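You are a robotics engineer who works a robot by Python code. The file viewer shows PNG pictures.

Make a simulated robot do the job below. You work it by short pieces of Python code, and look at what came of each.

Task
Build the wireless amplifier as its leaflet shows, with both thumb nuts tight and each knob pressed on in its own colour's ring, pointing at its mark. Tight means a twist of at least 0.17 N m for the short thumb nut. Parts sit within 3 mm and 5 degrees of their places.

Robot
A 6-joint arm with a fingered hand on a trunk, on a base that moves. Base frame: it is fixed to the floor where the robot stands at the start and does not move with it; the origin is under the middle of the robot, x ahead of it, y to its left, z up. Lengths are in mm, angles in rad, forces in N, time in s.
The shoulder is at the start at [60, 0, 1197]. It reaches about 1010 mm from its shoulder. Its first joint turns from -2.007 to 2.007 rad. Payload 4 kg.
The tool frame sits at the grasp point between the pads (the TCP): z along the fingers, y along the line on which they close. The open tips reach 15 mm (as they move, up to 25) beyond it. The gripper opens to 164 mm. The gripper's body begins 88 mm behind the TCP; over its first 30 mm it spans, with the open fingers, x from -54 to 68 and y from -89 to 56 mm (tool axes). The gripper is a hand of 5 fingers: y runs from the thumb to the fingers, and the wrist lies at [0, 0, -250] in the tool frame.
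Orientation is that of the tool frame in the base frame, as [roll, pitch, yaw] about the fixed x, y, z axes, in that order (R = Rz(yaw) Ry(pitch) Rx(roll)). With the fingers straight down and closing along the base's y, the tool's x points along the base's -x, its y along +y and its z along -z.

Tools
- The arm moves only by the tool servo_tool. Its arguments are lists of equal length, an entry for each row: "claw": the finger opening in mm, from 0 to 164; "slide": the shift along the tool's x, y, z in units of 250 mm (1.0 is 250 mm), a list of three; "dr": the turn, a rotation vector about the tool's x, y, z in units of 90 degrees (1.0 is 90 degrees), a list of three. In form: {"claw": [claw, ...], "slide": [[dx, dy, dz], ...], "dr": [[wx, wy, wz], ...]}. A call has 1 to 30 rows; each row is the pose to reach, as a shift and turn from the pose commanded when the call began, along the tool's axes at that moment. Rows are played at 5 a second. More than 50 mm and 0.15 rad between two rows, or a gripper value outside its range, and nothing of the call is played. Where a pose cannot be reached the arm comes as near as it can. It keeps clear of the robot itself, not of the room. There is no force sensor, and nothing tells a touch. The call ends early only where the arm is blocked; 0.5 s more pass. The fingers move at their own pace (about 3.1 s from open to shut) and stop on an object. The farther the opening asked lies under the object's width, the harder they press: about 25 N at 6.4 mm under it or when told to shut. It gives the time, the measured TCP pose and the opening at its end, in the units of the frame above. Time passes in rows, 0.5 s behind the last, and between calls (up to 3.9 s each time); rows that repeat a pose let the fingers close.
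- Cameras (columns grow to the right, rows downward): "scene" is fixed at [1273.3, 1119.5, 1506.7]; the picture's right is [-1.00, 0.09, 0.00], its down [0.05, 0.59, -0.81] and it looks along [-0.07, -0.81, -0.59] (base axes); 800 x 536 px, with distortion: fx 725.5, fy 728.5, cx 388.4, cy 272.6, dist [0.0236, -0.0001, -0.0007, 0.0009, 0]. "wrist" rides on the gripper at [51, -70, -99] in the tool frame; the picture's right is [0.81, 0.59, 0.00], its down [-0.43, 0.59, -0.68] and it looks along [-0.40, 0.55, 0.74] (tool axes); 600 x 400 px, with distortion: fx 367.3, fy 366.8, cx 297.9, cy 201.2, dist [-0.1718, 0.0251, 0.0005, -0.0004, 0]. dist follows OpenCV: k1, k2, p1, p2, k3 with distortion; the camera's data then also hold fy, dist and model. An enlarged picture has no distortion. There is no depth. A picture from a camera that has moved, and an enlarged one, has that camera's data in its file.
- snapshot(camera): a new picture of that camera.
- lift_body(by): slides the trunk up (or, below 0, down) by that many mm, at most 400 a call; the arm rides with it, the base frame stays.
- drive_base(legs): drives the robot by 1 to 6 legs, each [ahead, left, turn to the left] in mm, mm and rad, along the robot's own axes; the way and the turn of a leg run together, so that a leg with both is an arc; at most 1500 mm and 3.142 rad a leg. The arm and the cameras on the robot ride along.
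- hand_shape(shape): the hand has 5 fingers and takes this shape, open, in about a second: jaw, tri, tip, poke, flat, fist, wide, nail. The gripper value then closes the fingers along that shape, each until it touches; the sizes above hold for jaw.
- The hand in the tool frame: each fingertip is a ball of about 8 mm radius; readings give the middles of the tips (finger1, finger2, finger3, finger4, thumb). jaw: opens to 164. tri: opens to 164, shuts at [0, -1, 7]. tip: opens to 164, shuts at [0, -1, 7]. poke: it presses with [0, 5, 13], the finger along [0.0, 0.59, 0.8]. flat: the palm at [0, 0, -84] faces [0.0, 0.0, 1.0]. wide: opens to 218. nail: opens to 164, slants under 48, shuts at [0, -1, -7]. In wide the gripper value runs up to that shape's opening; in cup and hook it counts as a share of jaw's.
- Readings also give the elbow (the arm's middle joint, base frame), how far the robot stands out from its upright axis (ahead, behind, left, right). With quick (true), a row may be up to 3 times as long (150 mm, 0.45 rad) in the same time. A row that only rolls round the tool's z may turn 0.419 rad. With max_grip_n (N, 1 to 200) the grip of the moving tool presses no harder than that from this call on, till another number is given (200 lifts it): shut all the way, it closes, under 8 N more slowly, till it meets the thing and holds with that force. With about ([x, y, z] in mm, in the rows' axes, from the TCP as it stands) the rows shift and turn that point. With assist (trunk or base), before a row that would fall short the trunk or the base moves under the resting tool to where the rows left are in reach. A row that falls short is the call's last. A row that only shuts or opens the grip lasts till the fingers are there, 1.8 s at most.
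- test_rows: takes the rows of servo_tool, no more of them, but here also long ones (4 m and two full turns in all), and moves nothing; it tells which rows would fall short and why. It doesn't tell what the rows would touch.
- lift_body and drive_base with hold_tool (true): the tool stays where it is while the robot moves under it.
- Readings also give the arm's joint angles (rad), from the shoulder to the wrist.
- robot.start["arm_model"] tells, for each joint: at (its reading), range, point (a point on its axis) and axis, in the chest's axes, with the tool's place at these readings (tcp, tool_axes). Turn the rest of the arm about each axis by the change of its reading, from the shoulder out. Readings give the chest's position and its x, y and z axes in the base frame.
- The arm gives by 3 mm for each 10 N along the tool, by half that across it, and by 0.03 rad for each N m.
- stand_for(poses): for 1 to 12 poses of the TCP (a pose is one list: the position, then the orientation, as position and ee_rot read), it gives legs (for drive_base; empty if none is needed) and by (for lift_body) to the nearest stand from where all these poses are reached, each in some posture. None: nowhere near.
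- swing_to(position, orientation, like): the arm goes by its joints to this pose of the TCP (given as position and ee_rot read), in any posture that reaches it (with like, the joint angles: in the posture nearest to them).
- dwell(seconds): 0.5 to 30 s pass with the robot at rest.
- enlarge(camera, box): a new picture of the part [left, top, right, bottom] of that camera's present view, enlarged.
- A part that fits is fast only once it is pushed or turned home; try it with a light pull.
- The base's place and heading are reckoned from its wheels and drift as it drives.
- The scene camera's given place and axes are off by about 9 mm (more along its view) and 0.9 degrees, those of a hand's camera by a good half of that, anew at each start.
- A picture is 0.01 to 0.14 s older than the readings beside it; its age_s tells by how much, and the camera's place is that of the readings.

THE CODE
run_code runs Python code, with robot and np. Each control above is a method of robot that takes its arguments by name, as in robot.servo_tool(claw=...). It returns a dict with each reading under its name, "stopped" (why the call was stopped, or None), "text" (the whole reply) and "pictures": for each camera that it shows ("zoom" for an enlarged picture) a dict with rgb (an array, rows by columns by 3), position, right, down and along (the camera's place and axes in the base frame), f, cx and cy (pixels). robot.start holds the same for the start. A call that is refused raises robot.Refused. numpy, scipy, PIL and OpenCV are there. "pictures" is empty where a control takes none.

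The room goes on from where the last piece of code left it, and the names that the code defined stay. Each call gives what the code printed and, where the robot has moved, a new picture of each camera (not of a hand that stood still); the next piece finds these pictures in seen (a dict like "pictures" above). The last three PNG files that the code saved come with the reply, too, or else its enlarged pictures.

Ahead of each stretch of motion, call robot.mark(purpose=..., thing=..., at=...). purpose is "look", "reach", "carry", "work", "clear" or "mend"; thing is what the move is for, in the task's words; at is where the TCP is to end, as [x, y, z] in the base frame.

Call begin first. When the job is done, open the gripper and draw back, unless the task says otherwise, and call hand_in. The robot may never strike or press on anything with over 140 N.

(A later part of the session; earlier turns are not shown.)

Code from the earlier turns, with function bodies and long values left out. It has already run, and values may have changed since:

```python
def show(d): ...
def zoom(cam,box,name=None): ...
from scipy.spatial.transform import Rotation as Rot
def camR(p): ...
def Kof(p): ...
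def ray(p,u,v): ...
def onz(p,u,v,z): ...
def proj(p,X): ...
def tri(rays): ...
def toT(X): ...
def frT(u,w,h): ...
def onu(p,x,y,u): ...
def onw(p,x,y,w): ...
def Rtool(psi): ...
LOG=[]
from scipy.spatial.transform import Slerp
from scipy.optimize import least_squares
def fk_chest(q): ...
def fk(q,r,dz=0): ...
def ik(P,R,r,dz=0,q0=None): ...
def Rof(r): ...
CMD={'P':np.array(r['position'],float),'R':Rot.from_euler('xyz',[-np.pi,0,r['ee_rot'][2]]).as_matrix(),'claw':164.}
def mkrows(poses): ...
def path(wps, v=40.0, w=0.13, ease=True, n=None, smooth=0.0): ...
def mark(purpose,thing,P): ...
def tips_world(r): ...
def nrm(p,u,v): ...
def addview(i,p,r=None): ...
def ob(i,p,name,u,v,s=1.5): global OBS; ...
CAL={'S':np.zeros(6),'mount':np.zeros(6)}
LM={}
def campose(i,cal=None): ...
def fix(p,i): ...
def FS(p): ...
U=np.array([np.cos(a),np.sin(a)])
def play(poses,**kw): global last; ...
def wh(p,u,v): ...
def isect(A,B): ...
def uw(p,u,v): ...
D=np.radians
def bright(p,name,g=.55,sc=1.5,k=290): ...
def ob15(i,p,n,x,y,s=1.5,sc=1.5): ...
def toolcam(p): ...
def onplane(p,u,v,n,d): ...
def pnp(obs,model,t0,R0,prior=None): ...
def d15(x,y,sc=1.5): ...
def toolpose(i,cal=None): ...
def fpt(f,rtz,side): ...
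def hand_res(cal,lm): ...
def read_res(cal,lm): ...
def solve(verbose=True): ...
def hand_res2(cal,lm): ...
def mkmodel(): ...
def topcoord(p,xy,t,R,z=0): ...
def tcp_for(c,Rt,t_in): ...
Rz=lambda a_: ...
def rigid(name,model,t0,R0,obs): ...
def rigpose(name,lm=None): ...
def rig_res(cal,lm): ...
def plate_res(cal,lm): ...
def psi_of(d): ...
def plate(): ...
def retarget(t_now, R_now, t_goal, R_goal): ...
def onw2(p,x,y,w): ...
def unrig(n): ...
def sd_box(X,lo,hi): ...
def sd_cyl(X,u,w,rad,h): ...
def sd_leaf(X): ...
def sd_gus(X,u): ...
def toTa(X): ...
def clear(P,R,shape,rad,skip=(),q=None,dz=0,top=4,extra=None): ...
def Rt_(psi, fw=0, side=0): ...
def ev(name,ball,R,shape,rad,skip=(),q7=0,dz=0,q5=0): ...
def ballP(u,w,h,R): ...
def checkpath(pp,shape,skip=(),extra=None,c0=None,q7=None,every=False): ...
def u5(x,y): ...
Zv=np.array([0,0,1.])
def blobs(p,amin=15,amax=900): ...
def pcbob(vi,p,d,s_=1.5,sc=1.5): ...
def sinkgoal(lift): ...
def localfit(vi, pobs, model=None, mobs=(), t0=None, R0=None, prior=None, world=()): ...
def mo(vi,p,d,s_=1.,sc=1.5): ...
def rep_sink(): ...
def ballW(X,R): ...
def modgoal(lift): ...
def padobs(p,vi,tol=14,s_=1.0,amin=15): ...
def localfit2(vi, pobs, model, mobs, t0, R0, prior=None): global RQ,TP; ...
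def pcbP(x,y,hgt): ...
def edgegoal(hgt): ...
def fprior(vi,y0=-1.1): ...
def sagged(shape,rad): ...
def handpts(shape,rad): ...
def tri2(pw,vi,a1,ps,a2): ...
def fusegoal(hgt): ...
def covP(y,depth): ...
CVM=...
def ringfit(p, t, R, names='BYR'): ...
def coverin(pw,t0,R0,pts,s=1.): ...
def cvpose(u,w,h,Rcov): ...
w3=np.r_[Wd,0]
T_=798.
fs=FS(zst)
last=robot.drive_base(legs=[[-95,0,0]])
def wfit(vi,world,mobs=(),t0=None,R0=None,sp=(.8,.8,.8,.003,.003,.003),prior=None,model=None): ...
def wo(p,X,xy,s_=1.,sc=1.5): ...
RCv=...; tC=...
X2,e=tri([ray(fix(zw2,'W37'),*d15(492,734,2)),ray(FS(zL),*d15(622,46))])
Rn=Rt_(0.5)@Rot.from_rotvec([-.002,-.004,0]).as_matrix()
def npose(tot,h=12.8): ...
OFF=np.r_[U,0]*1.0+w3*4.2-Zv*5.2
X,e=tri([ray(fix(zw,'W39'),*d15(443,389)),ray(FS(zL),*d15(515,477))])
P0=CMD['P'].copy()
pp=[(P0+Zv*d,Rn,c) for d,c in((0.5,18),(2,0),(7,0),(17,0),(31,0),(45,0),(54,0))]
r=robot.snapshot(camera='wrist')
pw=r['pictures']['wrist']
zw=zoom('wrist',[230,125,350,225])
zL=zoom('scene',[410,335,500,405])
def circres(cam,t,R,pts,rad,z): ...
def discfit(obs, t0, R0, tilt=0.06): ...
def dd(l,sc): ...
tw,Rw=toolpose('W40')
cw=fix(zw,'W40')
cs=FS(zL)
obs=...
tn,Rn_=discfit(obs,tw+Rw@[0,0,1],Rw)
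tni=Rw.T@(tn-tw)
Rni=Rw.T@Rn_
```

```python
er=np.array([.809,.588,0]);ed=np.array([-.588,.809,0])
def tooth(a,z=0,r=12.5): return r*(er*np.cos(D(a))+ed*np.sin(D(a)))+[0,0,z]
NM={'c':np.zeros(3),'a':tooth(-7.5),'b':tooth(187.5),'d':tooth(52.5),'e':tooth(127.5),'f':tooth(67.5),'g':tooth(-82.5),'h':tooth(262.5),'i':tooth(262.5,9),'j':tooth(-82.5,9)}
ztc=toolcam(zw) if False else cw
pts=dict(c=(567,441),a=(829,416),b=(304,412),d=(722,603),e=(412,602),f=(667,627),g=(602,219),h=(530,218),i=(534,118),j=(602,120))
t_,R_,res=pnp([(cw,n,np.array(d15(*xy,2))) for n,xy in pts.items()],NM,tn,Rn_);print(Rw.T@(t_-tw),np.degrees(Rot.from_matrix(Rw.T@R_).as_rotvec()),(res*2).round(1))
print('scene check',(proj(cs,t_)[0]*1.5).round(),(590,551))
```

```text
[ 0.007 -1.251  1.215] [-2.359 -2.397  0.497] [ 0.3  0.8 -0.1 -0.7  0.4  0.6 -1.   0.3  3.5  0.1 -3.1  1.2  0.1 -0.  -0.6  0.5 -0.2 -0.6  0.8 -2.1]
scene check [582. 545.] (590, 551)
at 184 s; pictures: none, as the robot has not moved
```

```python
tni=np.array([-0.15,-1.05,1.6]);Rni=Rot.from_rotvec(np.radians([-2.6,-2.1,0])).as_matrix()
OFF=CMD['P']-tw;print(toT(CMD['P'])-toT(tw),np.degrees(Rot.from_matrix(CMD['R'].T@Rw).as_rotvec()))
pL=toT(LM['postL']);pL[:2]=(435.3,105.1)
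def nutpose(u,w,h,psi,tilt=1.):
    R=Rt_(psi)@Rot.from_rotvec(-tilt*Rot.from_matrix(Rni).as_rotvec()).as_matrix()
    return frT(u,w,h)-R@tni+OFF,R
PSI0=152.
Pe,Re=nutpose(pL[0],pL[1],73.2,PSI0)
R0=CMD['R'].copy();P0=CMD['P'].copy();Pm=Pe+Zv*9
fr=np.array([.04,.14,.28,.43,.58,.73,.87,.97]);pp=[]
for f in fr:
    P=P0+(Pm-P0)*f+Zv*8*np.sin(np.pi*min(1,f*1.1))+np.r_[U,0]*6*np.sin(np.pi*f)
    pp.append((P,R0@Rot.from_rotvec([0,0,-D(PSI0-0.5)*f]).as_matrix(),0))
Rs=Slerp([0,1],Rot.from_matrix([pp[-1][1],Re]))
pp+=[(Pe+Zv*6,Rs(.6).as_matrix(),0),(Pe+Zv*2,Re,0),(Pe,Re,0)]
exn=np.array([[0,0,15.6,6]],float)
checkpath(pp,'jaw',skip=('nut1',),extra=exn,c0=25,every=True);print(robot.test_rows(**mkrows(pp))['text'][:200])
```

```text
[ 1.815  2.92  -4.708] [0.341 0.588 0.128]
0 [405.  27.  75.] 14 [-0.05  0.44  0.    2.39 -0.01  0.3  -0.03] 0.0 (34.1, 'cover', '32')
1 [410.  35.  78.] 4 [-0.07  0.44  0.    2.37 -0.01  0.32 -0.29] 0.0 (32.4, 'cover', '32')
2 [416.  46.  83.] 0 [-0.08  0.45  0.    2.34 -0.01  0.35 -0.64] 0.0 (28.5, 'cover', '32')
3 [423.  58.  86.] 0 [-0.1   0.46  0.    2.3  -0.01  0.38 -1.02] 0.0 (23.5, 'cover', 'held')
4 [428.  70.  87.] 0 [-0.11  0.47  0.    2.26 -0.01  0.4  -1.41] 0.0 (18.8, 'cover', 'held')
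5 [431.  82.  86.] 0 [-0.11  0.5   0.    2.23 -0.01  0.42 -1.8 ] 0.0 (16.4, 'postL', '42')
6 [434.  94.  83.] 0 [-0.11  0.52  0.    2.19 -0.01  0.43 -2.17] 0.0 (7.4, 'postL', 'held')
7 [435. 102.  83.] 0 [-0.11  0.53  0.    2.16 -0.01  0.45 -2.44] 0.0 (4.8, 'postL', 'held')
8 [436. 104.  81.] 0 [-0.13  0.54  0.    2.16 -0.09  0.43 -2.4 ] 0.0 (2.2, 'postL', 'held')
9 [436. 104.  77.] 0 [-0.15  0.55  0.    2.16 -0.14  0.42 -2.37] 0.0 (-1.8, 'postL', 'held')
10 [436. 104.  75.] 0 [-0.15  0.55  0.    2.16 -0.14  0.42 -2.36] 0.0 (-3.8, 'postL', 'held')
rows 11 worst [((-3.8, 'postL', 'held'), 10), ((-1.8, 'postL', 'held'), 9), ((2.2, 'postL', 'held'), 8)] end q [-0.15  0.55  0.    2.16 -0.14  0.42 -2.36]
every row is in reach
fingertips at the last pose, as now bent (base frame): [[1213.0, 437.0, 869.0], [1215.0, 458.0, 869.0], [1233.0, 462.0, 867.0], [1245.0, 447.0, 869.0], [1232.0, 430.0, 869.0]]
at 184 s; pictures: scene, wrist
```

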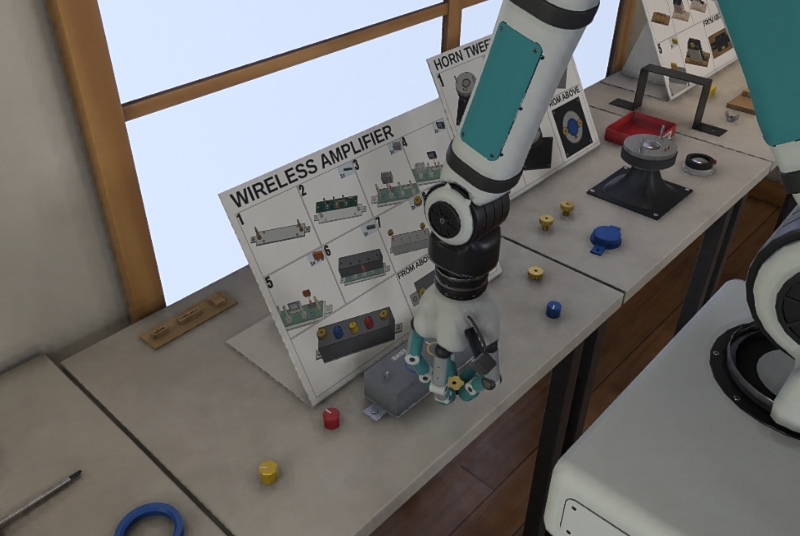

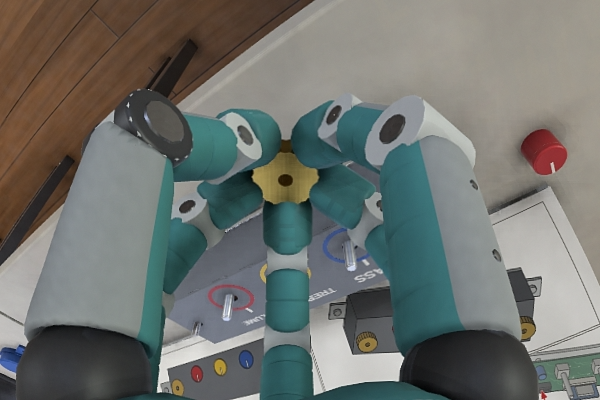

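```python
CMD['R']=CMD['R']@Rot.from_rotvec([.006,.009,.002]).as_matrix()
R0=CMD['R'].copy();pp=[]
for f in fr:
    P=P0+(Pm-P0)*f+Zv*8*np.sin(np.pi*min(1,f*1.1))+np.r_[U,0]*6*np.sin(np.pi*f)
    pp.append((P,R0@Rot.from_rotvec([0,0,-D(PSI0-0.5)*f]).as_matrix(),0))
Rs=Slerp([0,1],Rot.from_matrix([pp[-1][1],Re]))
pp+=[(Pe+Zv*6,Rs(.6).as_matrix(),0),(Pe+Zv*2,Re,0),(Pe,Re,0)]
mark('carry','thumb nut',Pe-OFF)
play(pp);print(last['fingertips'],last['joint angles'])
r=robot.snapshot(camera='wrist');pw=r['pictures']['wrist'];addview('W41',pw,last)
zw=zoom('wrist',[230,125,350,225]);bright(zw,'z1',sc=2)
zL=zoom('scene',[350,330,440,400]);bright(zL,'z3',sc=1.5,g=.7);bright(pw,'w0',sc=2)
```

```text
Traceback (most recent call last):
  File "code154", line 9, in <module>
    play(pp);print(last['fingertips'],last['joint angles'])
    ~~~~^^^^
  File "code21", line 7, in play
    last=robot.servo_tool(**mkrows(ch),**kw);LOG.append(last)
Refused: row 2 steps farther than a row can; nothing moved
at 184 s; pictures: scene, wrist
```

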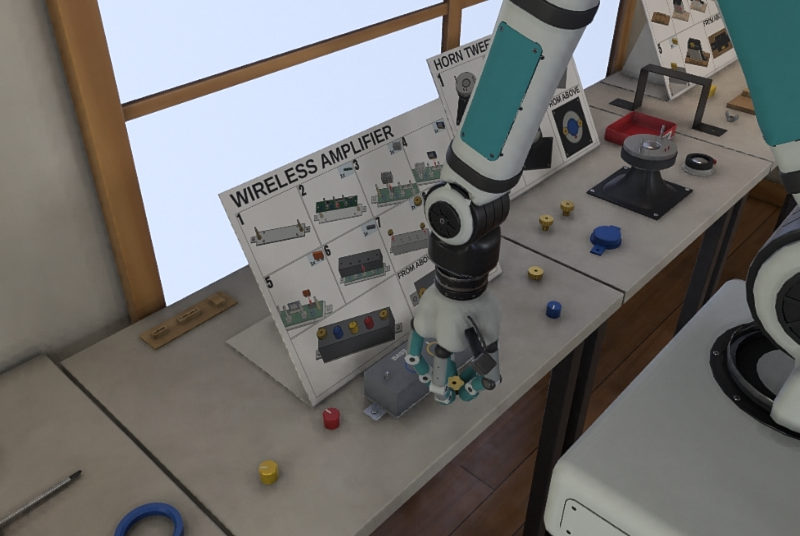

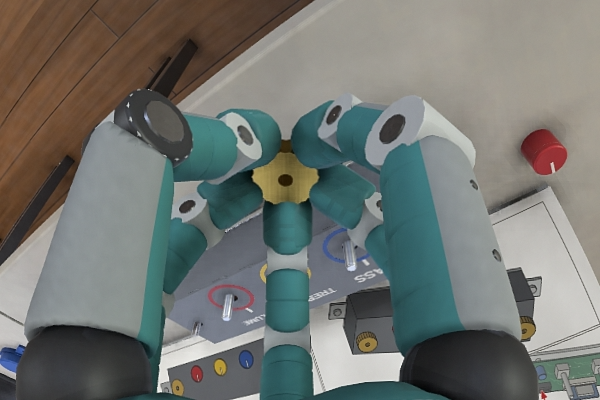

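```python
wt=np.r_[.4,.8,np.ones(16),.8,.5,.25];fr=np.cumsum(wt)/wt.sum();print(D(PSI0)/wt.sum())
Rs=Slerp([0,1],Rot.from_matrix([R0,Re]));pp=[]
for f in fr:
    g=min(1,f/0.88)
    P=P0+(Pe-P0)*g+Zv*13*np.sin(np.pi*f)**.7*(f<0.999)+np.r_[U,0]*6*np.sin(np.pi*g)
    pp.append((P,Rs(min(f,1)).as_matrix(),0))
pp[-1]=(Pe,Re,0)
exn=np.array([[5*np.cos(a),5*np.sin(a),14.6,1] for a in np.arange(0,6.2,.5)]+[[0,0,14.6,1]],float)
checkpath(pp,'jaw',skip=('nut1',),extra=exn,c0=25)
play(pp);print(last['fingertips'],last['joint angles'])
r=robot.snapshot(camera='wrist');pw=r['pictures']['wrist'];addview('W41',pw,last)
zw=zoom('wrist',[230,125,350,225]);bright(zw,'z1',sc=2)
zL=zoom('scene',[350,330,440,400]);bright(zL,'z3',sc=1.5,g=.7);bright(pw,'w0',sc=2)
```

```text
0.141488024695007
rows 21 worst [((2.0, 'postL', 'held'), 20), ((3.4, 'postL', 'held'), 19), ((5.0, 'postL', 'held'), 18)] end q [-0.15  0.55  0.    2.16 -0.14  0.42 -2.36]
t 188.9 cmd [437.56  106.986  70.048] meas-cmd [-2.332 -3.6    4.252] drot [0.002 0.003 0.001] width 30.4 chest z 1194.6 q7 -2.36 {}
[[17.1, -5.7, 4.1], [9.9, 13.0, 2.8], [-10.1, 13.3, 2.7], [-16.9, -6.3, 3.7], [-0.3, -18.9, 3.6]] [-0.143, 0.548, 0.0, 2.171, -0.148, 0.41, -2.36]
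at 189 s; pictures: scene, wrist, z1.png, z3.png, w0.png
```

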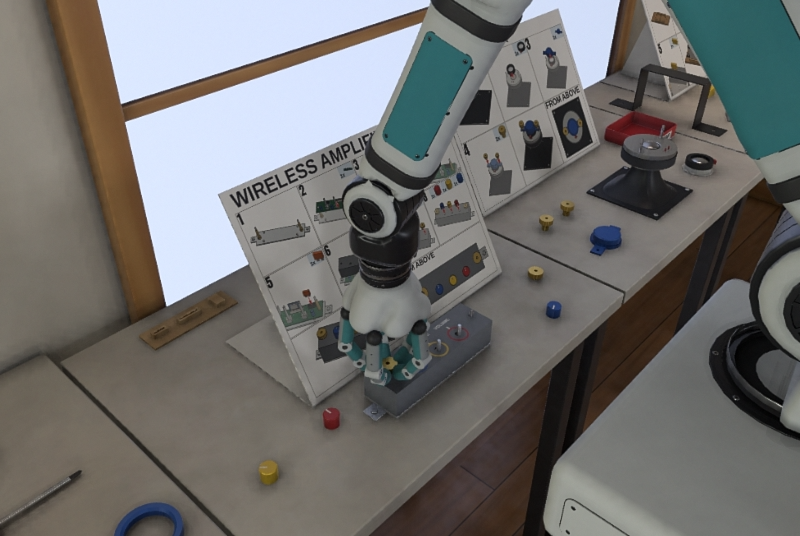

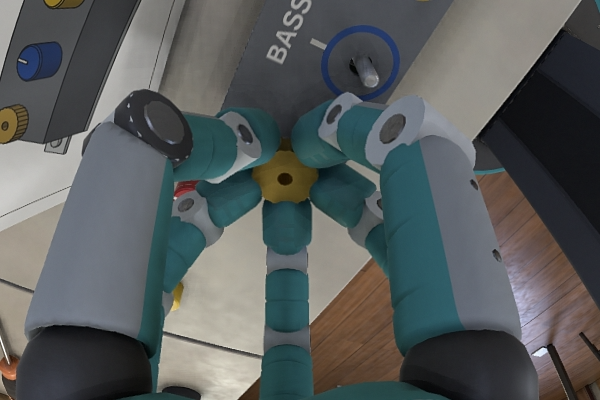

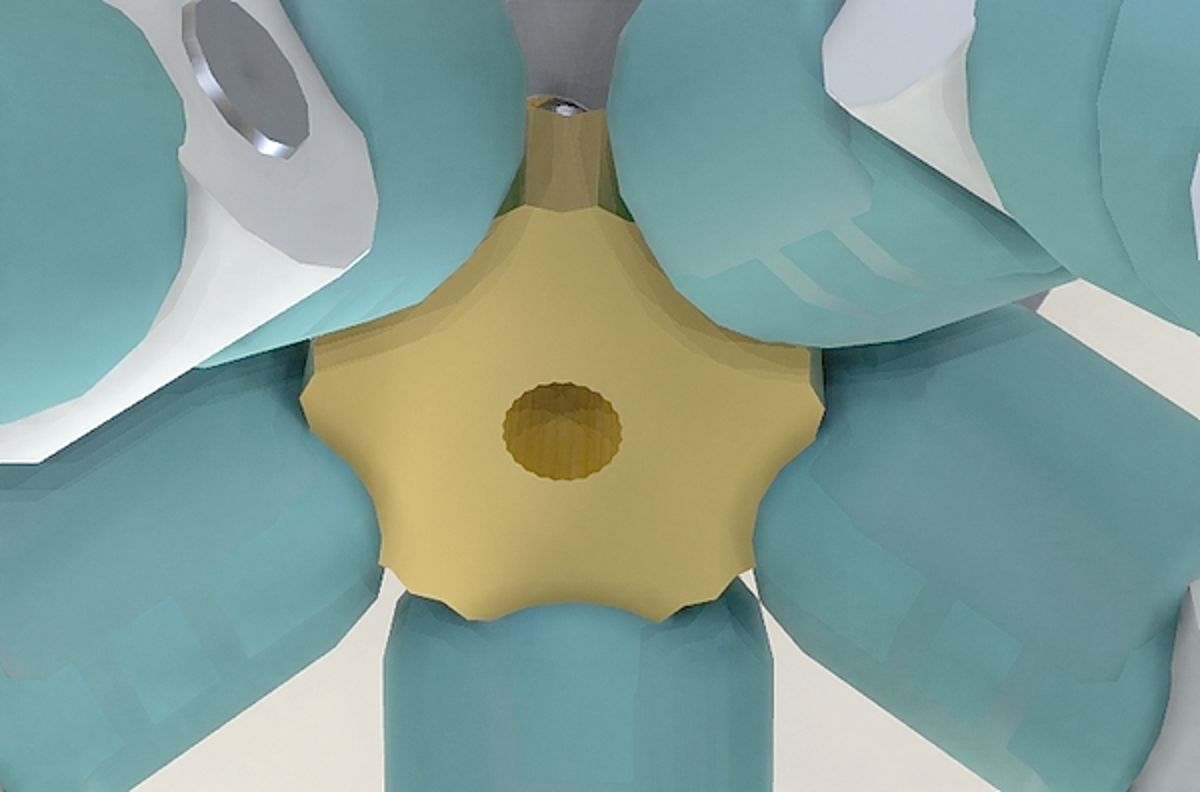

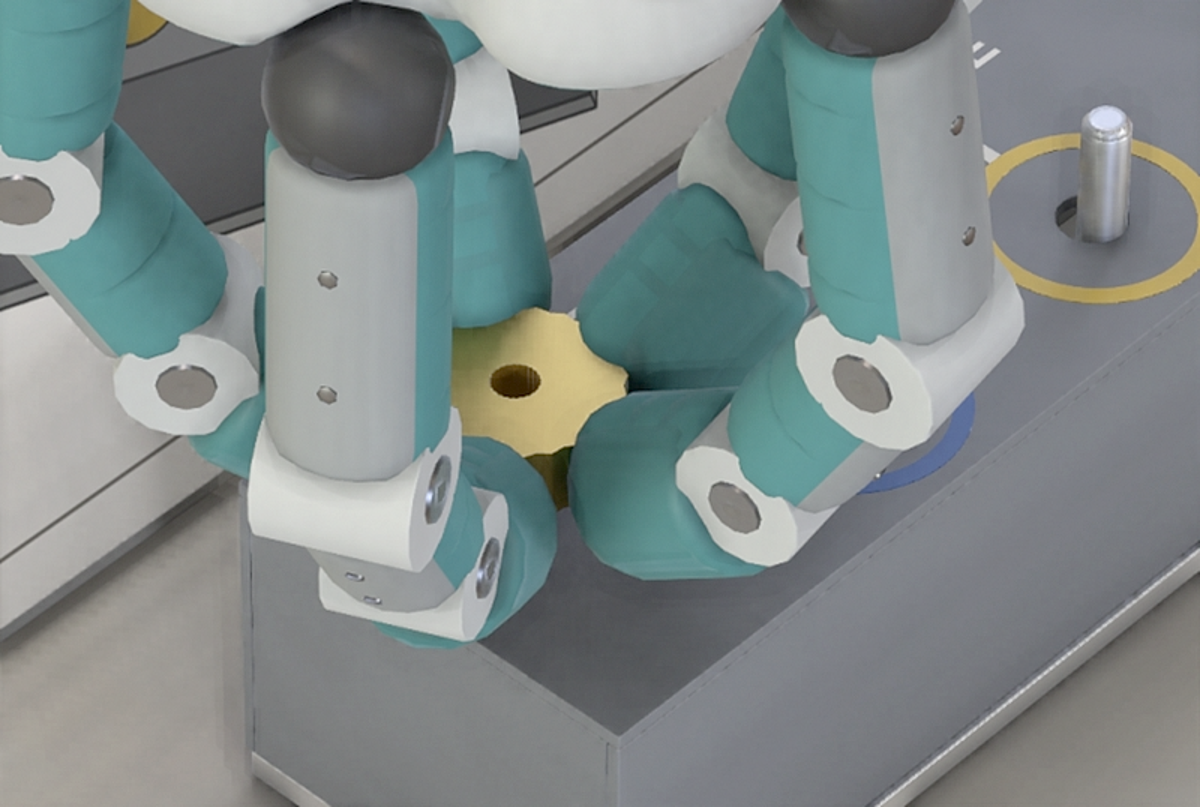

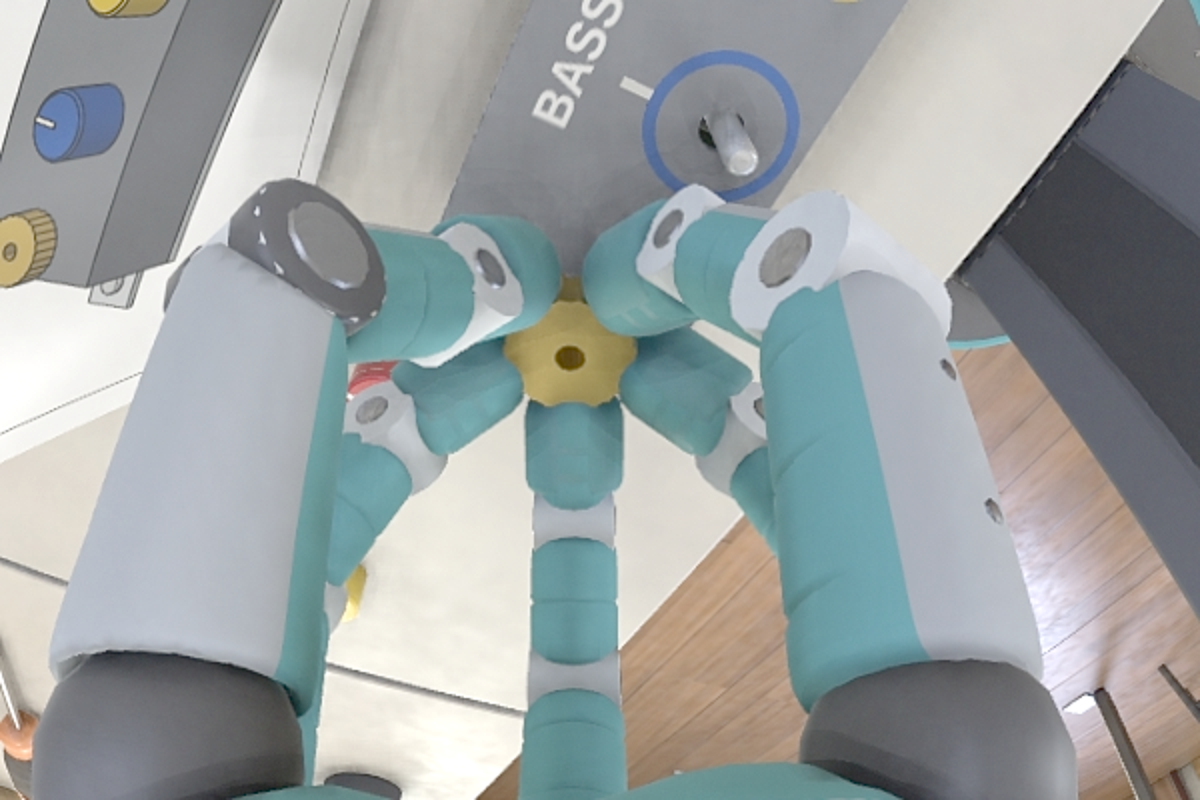

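```python
LM['shB']=X2;LM['postL']=frT(435.3,105.1,56.7)
CV=(tC.copy(),RCv.copy())
rf=ringfit(fix(pw,'W41') if 'W41' in CAL else fix(pw,'W41'),*CV,names='B')
world=[(CV[0]+CV[1]@CVM['B'],nrm(pw,*rf['B']),.3/pw['f']),wo(pw,LM['shB'],(741,160),.7,2)]
wfit('W41',world)
tw,Rw=toolpose('W41');cw=fix(zw,'W41');cs=FS(zL)
print('stud base near edge proj',[(proj(cw,LM['postL']-Zv*h_)[0]*2).round() for h_ in(0,9.8)], 'cover hole',(proj(cw,CV[0]+CV[1]@CVM['hL'])[0]*2).round())
pts=dict(c=(562.5,431),a=(825,408),b=(300,401),d=(717,600),e=(405,594),f=(662,621),g=(598,207),h=(526,205),i=(531,108),j=(602,110))
ob_=[(cw,n,np.array(d15(*xy,2))) for n,xy in pts.items()]
def nutfit(ob_,sc_pts,t0,R0):
    def f(x):
        R=Rot.from_rotvec(x[3:]).as_matrix()@R0;res=[]
        for p,n,xy in ob_: res.append((proj(p,R@NM[n]+x[:3])[0]-xy)/(.5 if n=='c' else 1.))
        for p,xy,s_ in sc_pts: res.append((proj(p,x[:3])[0]-xy)/s_)
        return np.concatenate(res)
    s=least_squares(f,np.r_[t0,0,0,0],x_scale=[1,1,1,.01,.01,.01],loss='soft_l1');print('res',s.fun.round(1));return s.x[:3],Rot.from_rotvec(s.x[3:]).as_matrix()@R0
tn,Rn_=nutfit(ob_,[(cs,np.array(d15(516,381)),1.)],tw+Rw@tni,Rw@Rni)
print('top',toT(tn),'bottom',toT(tn+Rn_[:,2]*14),'stud',toT(LM['postL']),'in hand',Rw.T@(tn-tw),np.degrees(Rot.from_matrix(Rw.T@Rn_).as_rotvec()))
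print('tri',[toT(v) if i==0 else v for i,v in enumerate(tri([ray(cw,*d15(562.5,431,2)),ray(cs,*d15(516,381))]))])
```

```text
ring B [ 1.57 -0.65] 13.63 0.97
view [-0.482 -1.228 -0.602] [-1.237  1.117  0.532] res [ 0.6  0.5 -1.4 -2.1]
stud base near edge proj [array([545., 260.]), array([549., 162.])] cover hole [537. 156.]
res [-0.3  2.   1.7  0.3 -2.4 -0.2  0.2 -0.7  1.1  0.2 -1.4  1.1  0.5 -0.3 -0.5  0.1  0.1 -2.6 -0.3 -3.   4.6  1.9]
top [434.348 104.242  72.48 ] bottom [434.228 104.245  58.48 ] stud [435.3 105.1  56.7] in hand [ 0.868 -2.741 -0.211] [-2.539 -1.934  0.82 ]
tri [array([434.446, 104.637,  72.601]), [0.42, 0.42]]
at 189 s; pictures: none, as the robot has not moved
```

```python
zq=FS(zoom('scene',[355,345,435,425]))
hz=T_+46.9
LM['Bt']=onz(zq,*d15(563,132),hz);LM['Bb']=onz(zq,*d15(599,154),hz);LM['mBo']=onz(zq,*d15(699,126),hz)
for n in('Bt','Bb','mBo'): print(n,(CV[1].T@(LM[n]-CV[0])).round(2))
zq2=zoom('wrist',[255,10,415,115]);bright(zq2,'z1',sc=2)
```

```text
Bt [56.64 21.49 -0.  ]
Bb [56.52 15.1   0.01]
mBo [43.4   9.17  0.01]
at 189 s; pictures: z1.png
```

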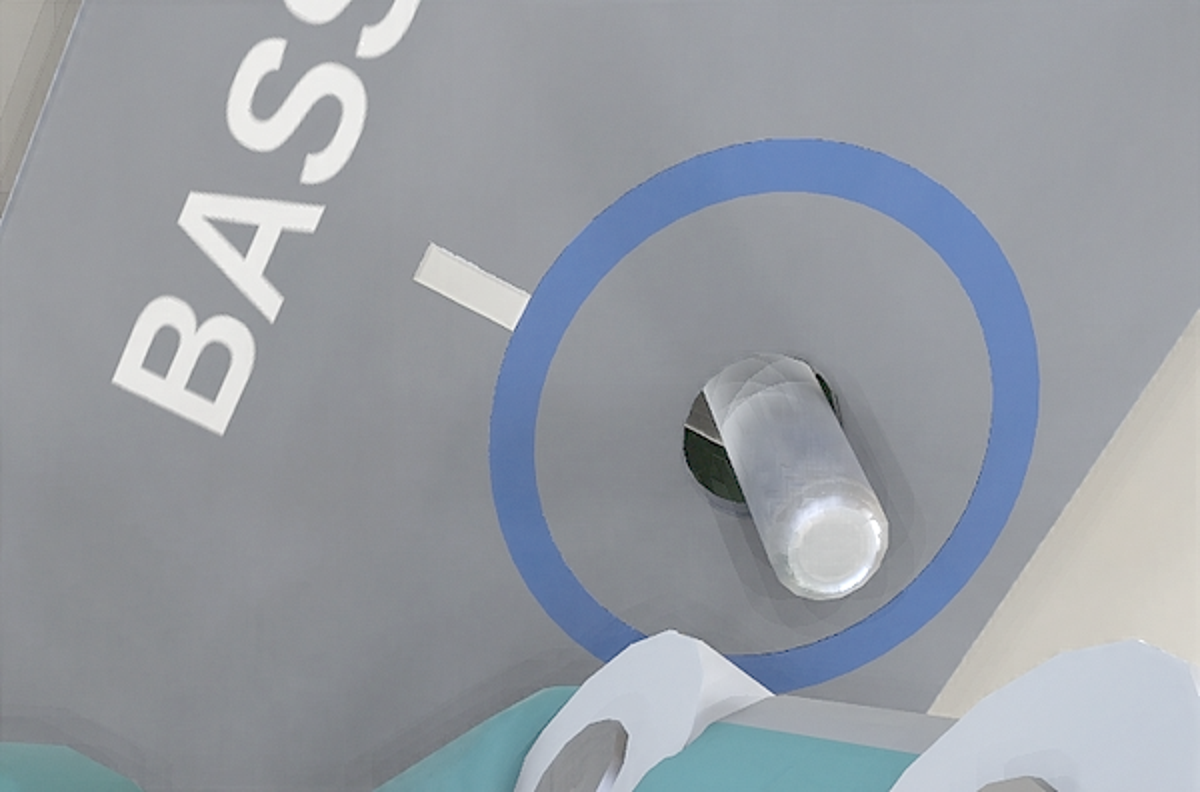

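```python
Bw=CV[0]+CV[1]@(CVM['B']+[-.3,0,0])
world=[(Bw,nrm(pw,*rf['B']),.3/pw['f']),wo(zq2,LM['shB'],(833,548),2.5,2),wo(zq2,LM['Bt'],(110,381),1.5,2),wo(zq2,LM['Bb'],(222,436),1.5,2),wo(zq2,LM['mBo'],(422,260),1.5,2)]
wfit('W41',world,sp=(1.5,1.5,1.,.004,.004,.005))
tw,Rw=toolpose('W41');cw=fix(zw,'W41')
ob_=[(cw,n,np.array(d15(*xy,2))) for n,xy in pts.items()]
tn,Rn_=nutfit(ob_,[(cs,np.array(d15(516,381)),1.)],tw+Rw@tni,Rw@Rni)
print('top',toT(tn),'bottom',toT(tn+Rn_[:,2]*14),'stud',toT(LM['postL']),'in hand',Rw.T@(tn-tw),np.degrees(Rot.from_matrix(Rw.T@Rn_).as_rotvec()))
print('tri',[toT(v) if i==0 else v for i,v in enumerate(tri([ray(cw,*d15(562.5,431,2)),ray(cs,*d15(516,381))]))])
print('stud base',[(proj(cw,LM['postL']-Zv*h_)[0]*2).round() for h_ in(0,9.8)], 'cover hole',(proj(cw,CV[0]+CV[1]@CVM['hL'])[0]*2).round(),'nut axis at base',(proj(cw,tn-Zv*25.7)[0]*2).round())
print('scene: stud tip ray at h56.7',toT(onz(fs,*d15(538,340),T_+56.7)), 'tool',toT(tw),'cam',toT(cw['position']))
```

```text
view [-0.493 -2.754  1.501] [ 0.984  1.788 -1.635] res [ 1.7  1.7 -2.8 -2.  -0.1  1.1 -1.3 -0.7  0.3 -1.8]
res [ 0.2  1.1 -0.4 -0.3  0.1 -0.4 -0.5 -1.2  2.7 -0.2 -1.6  0.7 -0.  -0.4 -0.3  0.1  0.6  0.2 -0.5 -0.3  1.2 -0.1]
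top [434.664 104.722  72.824] bottom [434.817 104.531  58.826] stud [435.3 105.1  56.7] in hand [-0.011 -1.608  1.606] [-3.634 -2.548  0.635]
tri [array([434.72 , 104.814,  72.759]), [0.1, 0.1]]
stud base [array([556., 257.]), array([559., 160.])] cover hole [548. 154.] nut axis at base [570. 156.]
scene: stud tip ray at h56.7 [435.034 105.248  56.7  ] tool [435.502 103.265  74.353] cam [361.255 136.901 183.936]
at 189 s; pictures: none, as the robot has not moved
```

```python
tni=Rw.T@(tn-tw);Rni=Rw.T@Rn_
P0=CMD['P'].copy();P1=P0+np.r_[U,0]*.45+w3*.6;R1=CMD['R'].copy()
pp=[(P1-Zv*d,R1,0) for d in(.3,1.6,3,4.3,5.3)]
mark('carry','thumb nut',pp[-1][0]-OFF)
play(pp);print(last['fingertips'])
def look(vi,sbox=(350,330,440,400)):
    global pw,zw,zL
    r=robot.snapshot(camera='wrist');pw=r['pictures']['wrist'];addview(vi,pw,last)
    zw=zoom('wrist',[230,125,350,225]);bright(zw,'z1',sc=2)
    zL=zoom('scene',sbox);bright(zL,'z3',sc=1.5,g=.7)
look('W42')
```

```text
t 190.1 cmd [438.01  107.586  64.748] meas-cmd [-1.277 -3.024  4.552] drot [0.002 0.004 0.003] width 30.4 chest z 1194.6 q7 -2.353 {}
[[17.1, -5.7, 4.1], [9.9, 13.0, 2.8], [-9.7, 12.1, 3.4], [-16.9, -6.3, 3.7], [-0.3, -18.9, 3.6]]
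at 190 s; pictures: scene, wrist, z1.png, z3.png
```

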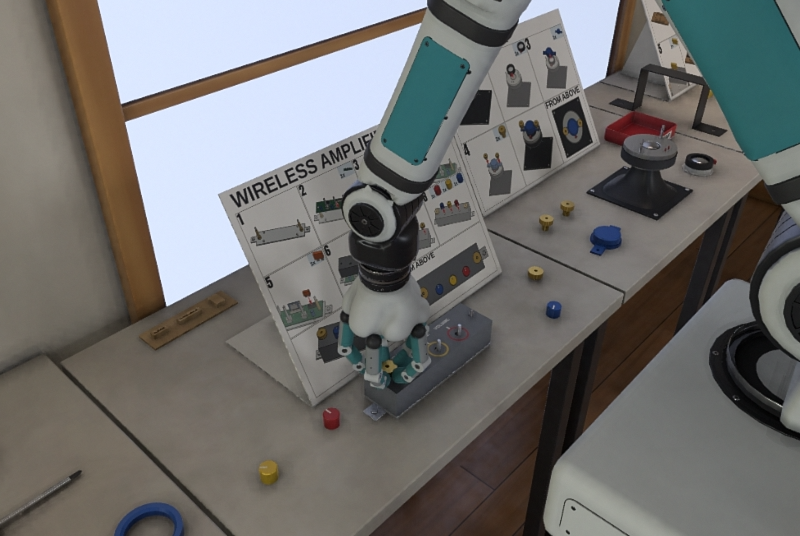

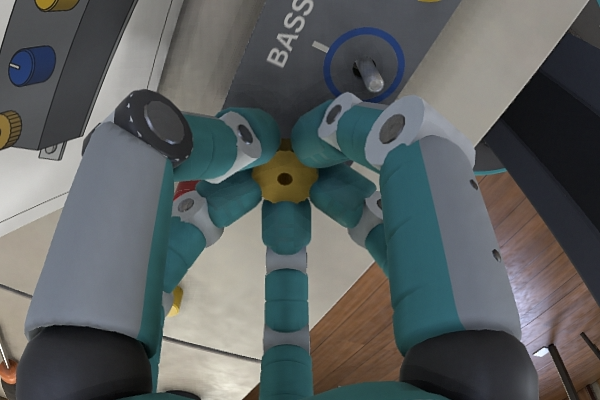

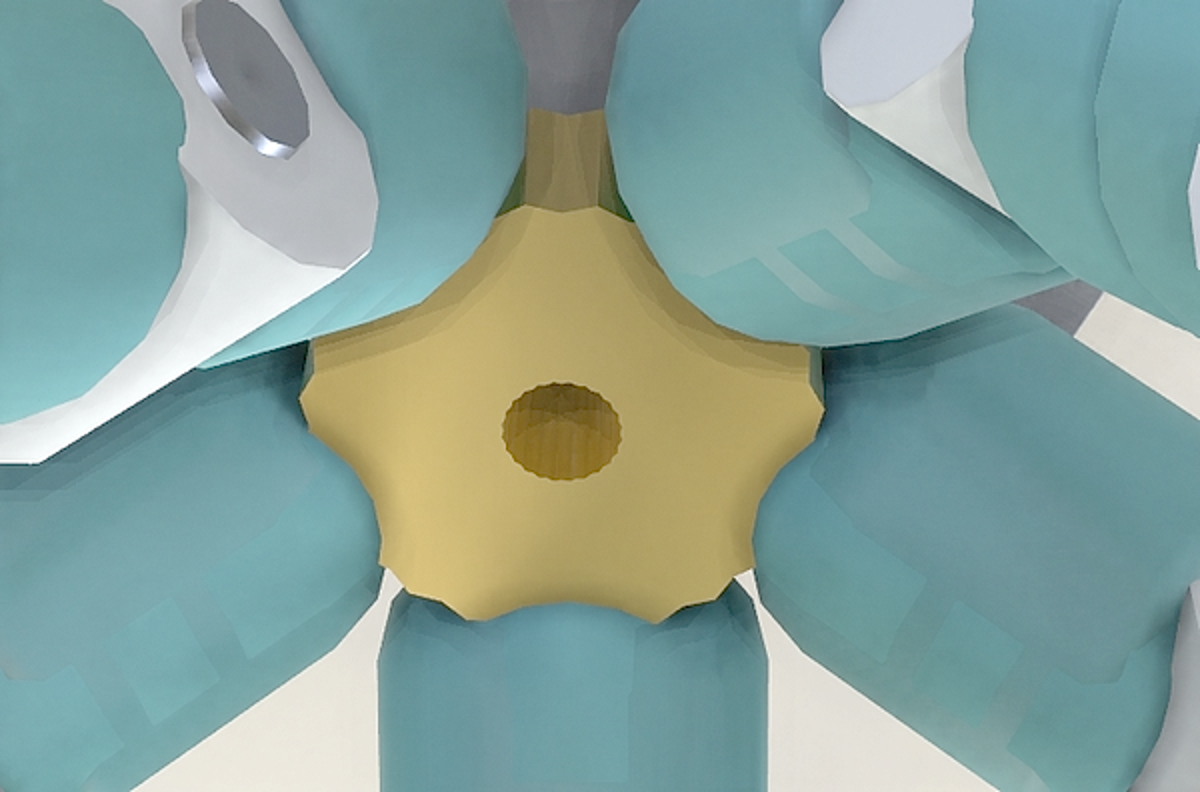

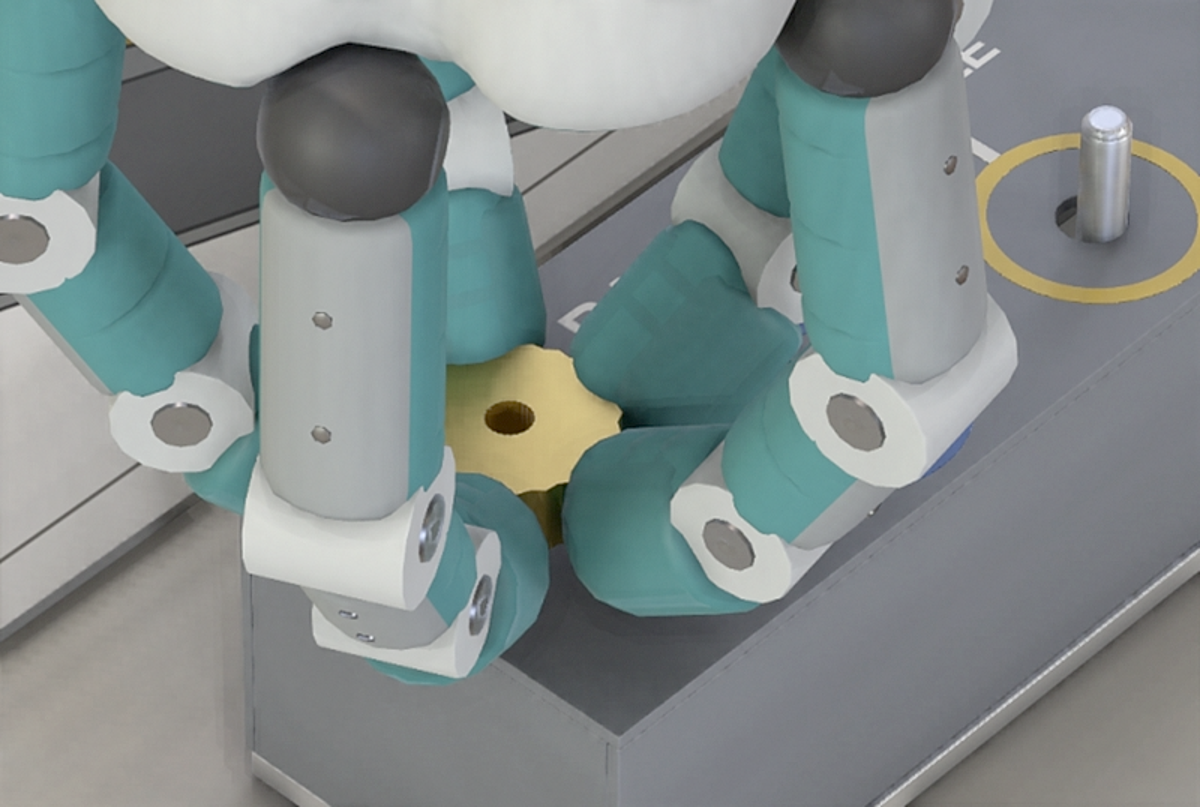

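```python
def axish(p,xy,ax):
    cs=FS(p);s=least_squares(lambda H:proj(cs,frT(ax[0],ax[1],H[0]))[0]-d15(*xy),[65.]);return round(s.x[0],2),(s.fun*1.5).round(1)
print(axish(zL,(510,417.5),(435.1,105.15)), 'before',axish(zL,(516,381),(435.1,105.15)))
```

```text
(np.float64(67.36), array([2.3, 0. ])) before (np.float64(72.83), array([-3.7, -0. ]))
at 190 s; pictures: none, as the robot has not moved
```

```python
P0=CMD['P'].copy()
pp=[(P0-Zv*d,R1,0) for d in(1.3,2.6,3.8)]
mark('carry','thumb nut',pp[-1][0]-OFF)
play(pp);print(last['fingertips'])
look('W43')
```

```text
t 190.9 cmd [438.01  107.586  60.948] meas-cmd [-1.795 -4.358  4.652] drot [0.002 0.003 0.003] width 30.4 chest z 1194.7 q7 -2.349 {}
[[17.1, -5.7, 4.1], [9.9, 13.0, 2.8], [-9.7, 12.1, 3.4], [-17.6, -6.7, 2.6], [-0.3, -18.9, 3.6]]
at 191 s; pictures: scene, wrist, z1.png, z3.png
```

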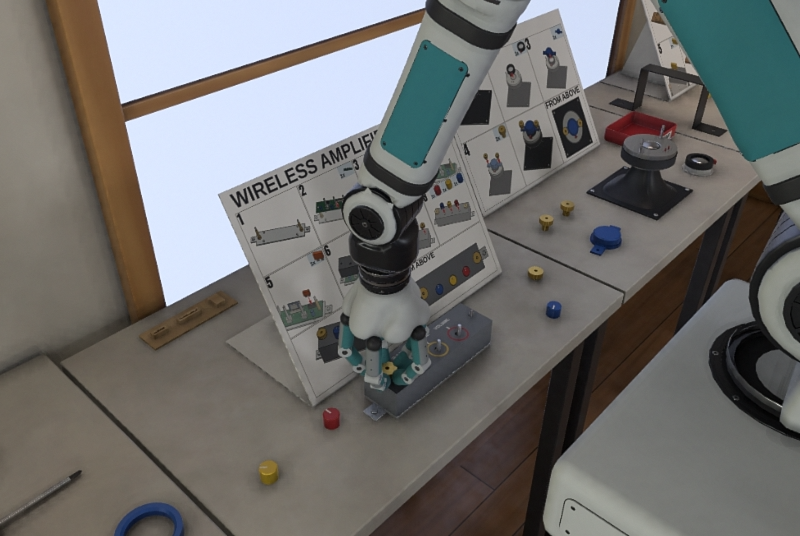

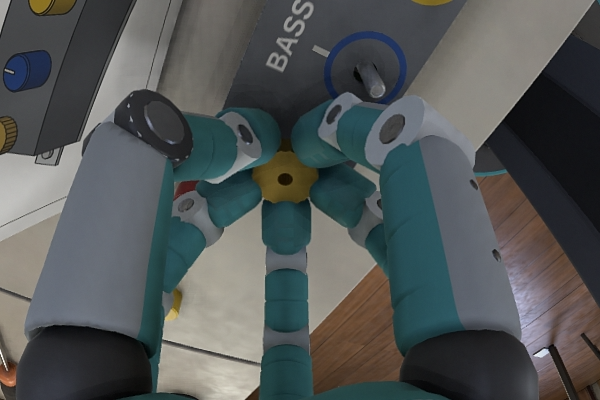

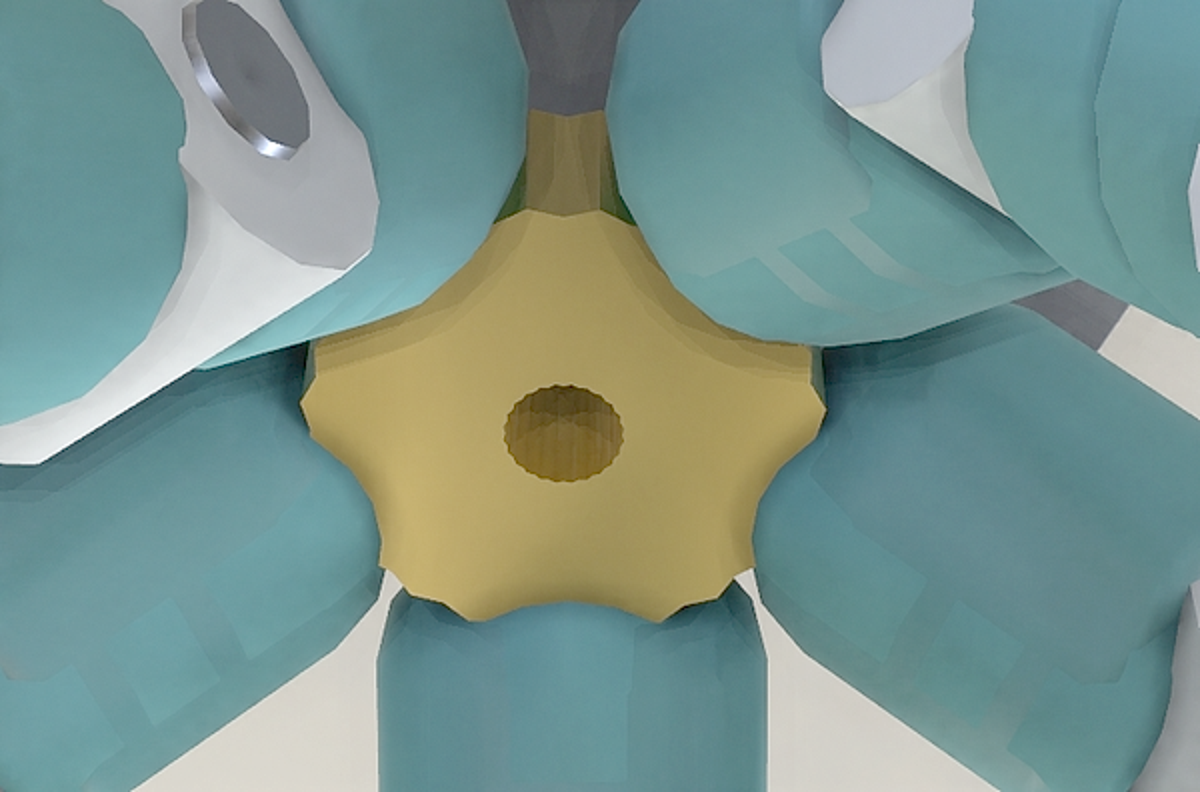

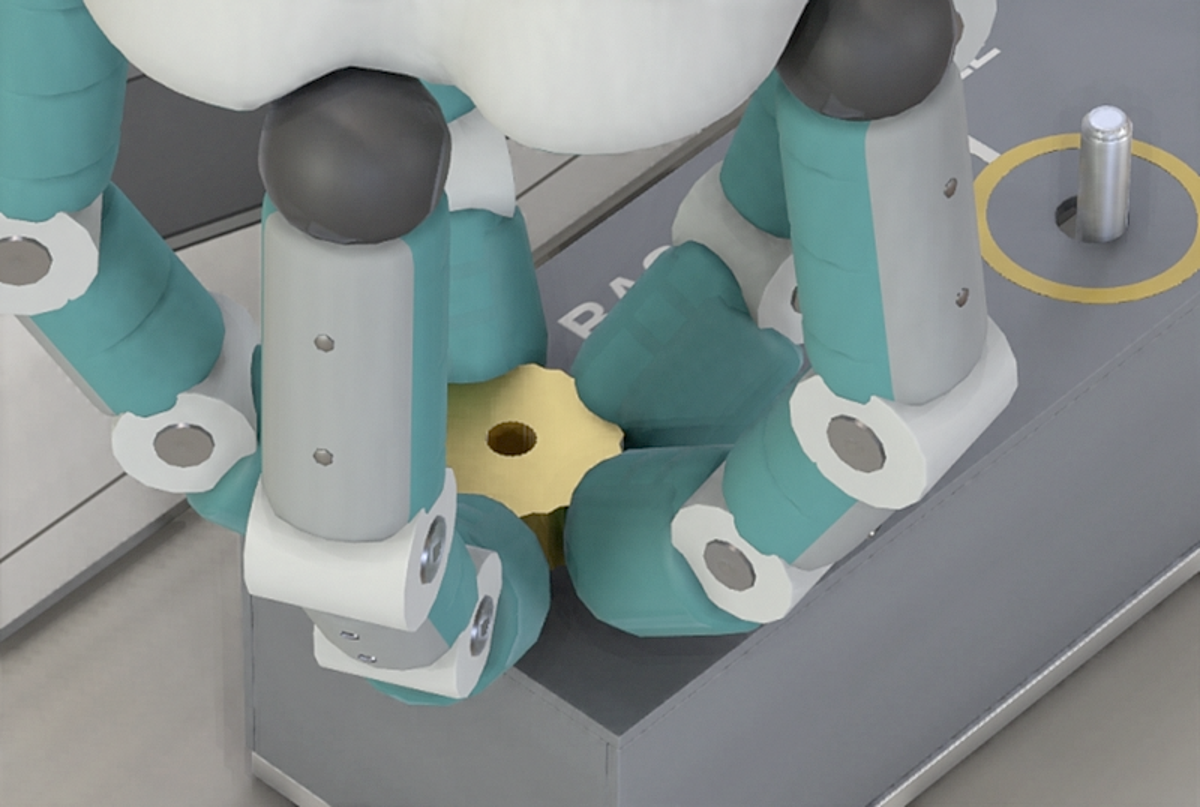

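```python
print(axish(zL,(511.5,438.5),(435.1,105.15)))
def turn_about(C,angs,drop):
    P0=CMD['P'].copy();R0=CMD['R'].copy();out=[]
    for a,d in zip(angs,drop):
        Q=Rot.from_rotvec(-a*Zv).as_matrix();out.append((C+Q@(P0-C)-Zv*d,Q@R0,0))
    return out
Cn=CMD['P']+CMD['R']@tni
wt=np.r_[.4,.8,np.ones(13),.7];angs=np.cumsum(wt)*.146
pp=turn_about(Cn,angs,0.8*np.minimum(1,angs/.3)+angs/6.283*1.0)
checkpath(pp,'jaw',skip=('nut1','postL'),c0=25);print(robot.test_rows(**mkrows(pp))['text'][:60])
mark('work','thumb nut',pp[-1][0]-OFF)
play(pp);print(last['fingertips'],angs[-1])
look('W44')
```

```text
(np.float64(64.21), array([0.7, 0. ]))
rows 16 worst [((2.1, 'cover', '32'), 11), ((2.1, 'cover', '32'), 12), ((2.1, 'cover', '32'), 13)] end q [-0.1   0.61  0.    2.09  0.04  0.5  -0.4 ]
every row is in reach
fingertips at the last pose, as now be
t 194.8 cmd [437.912 110.56   59.801] meas-cmd [-2.207 -4.211  6.099] drot [ 0.    -0.003 -0.001] width 30.4 chest z 1194.7 q7 -0.393 {}
[[17.1, -5.7, 4.1], [9.9, 13.0, 2.8], [-9.9, 12.9, 3.4], [-17.6, -6.7, 2.6], [-0.3, -18.9, 3.6]] 2.1754
at 195 s; pictures: scene, wrist, z1.png, z3.png
```

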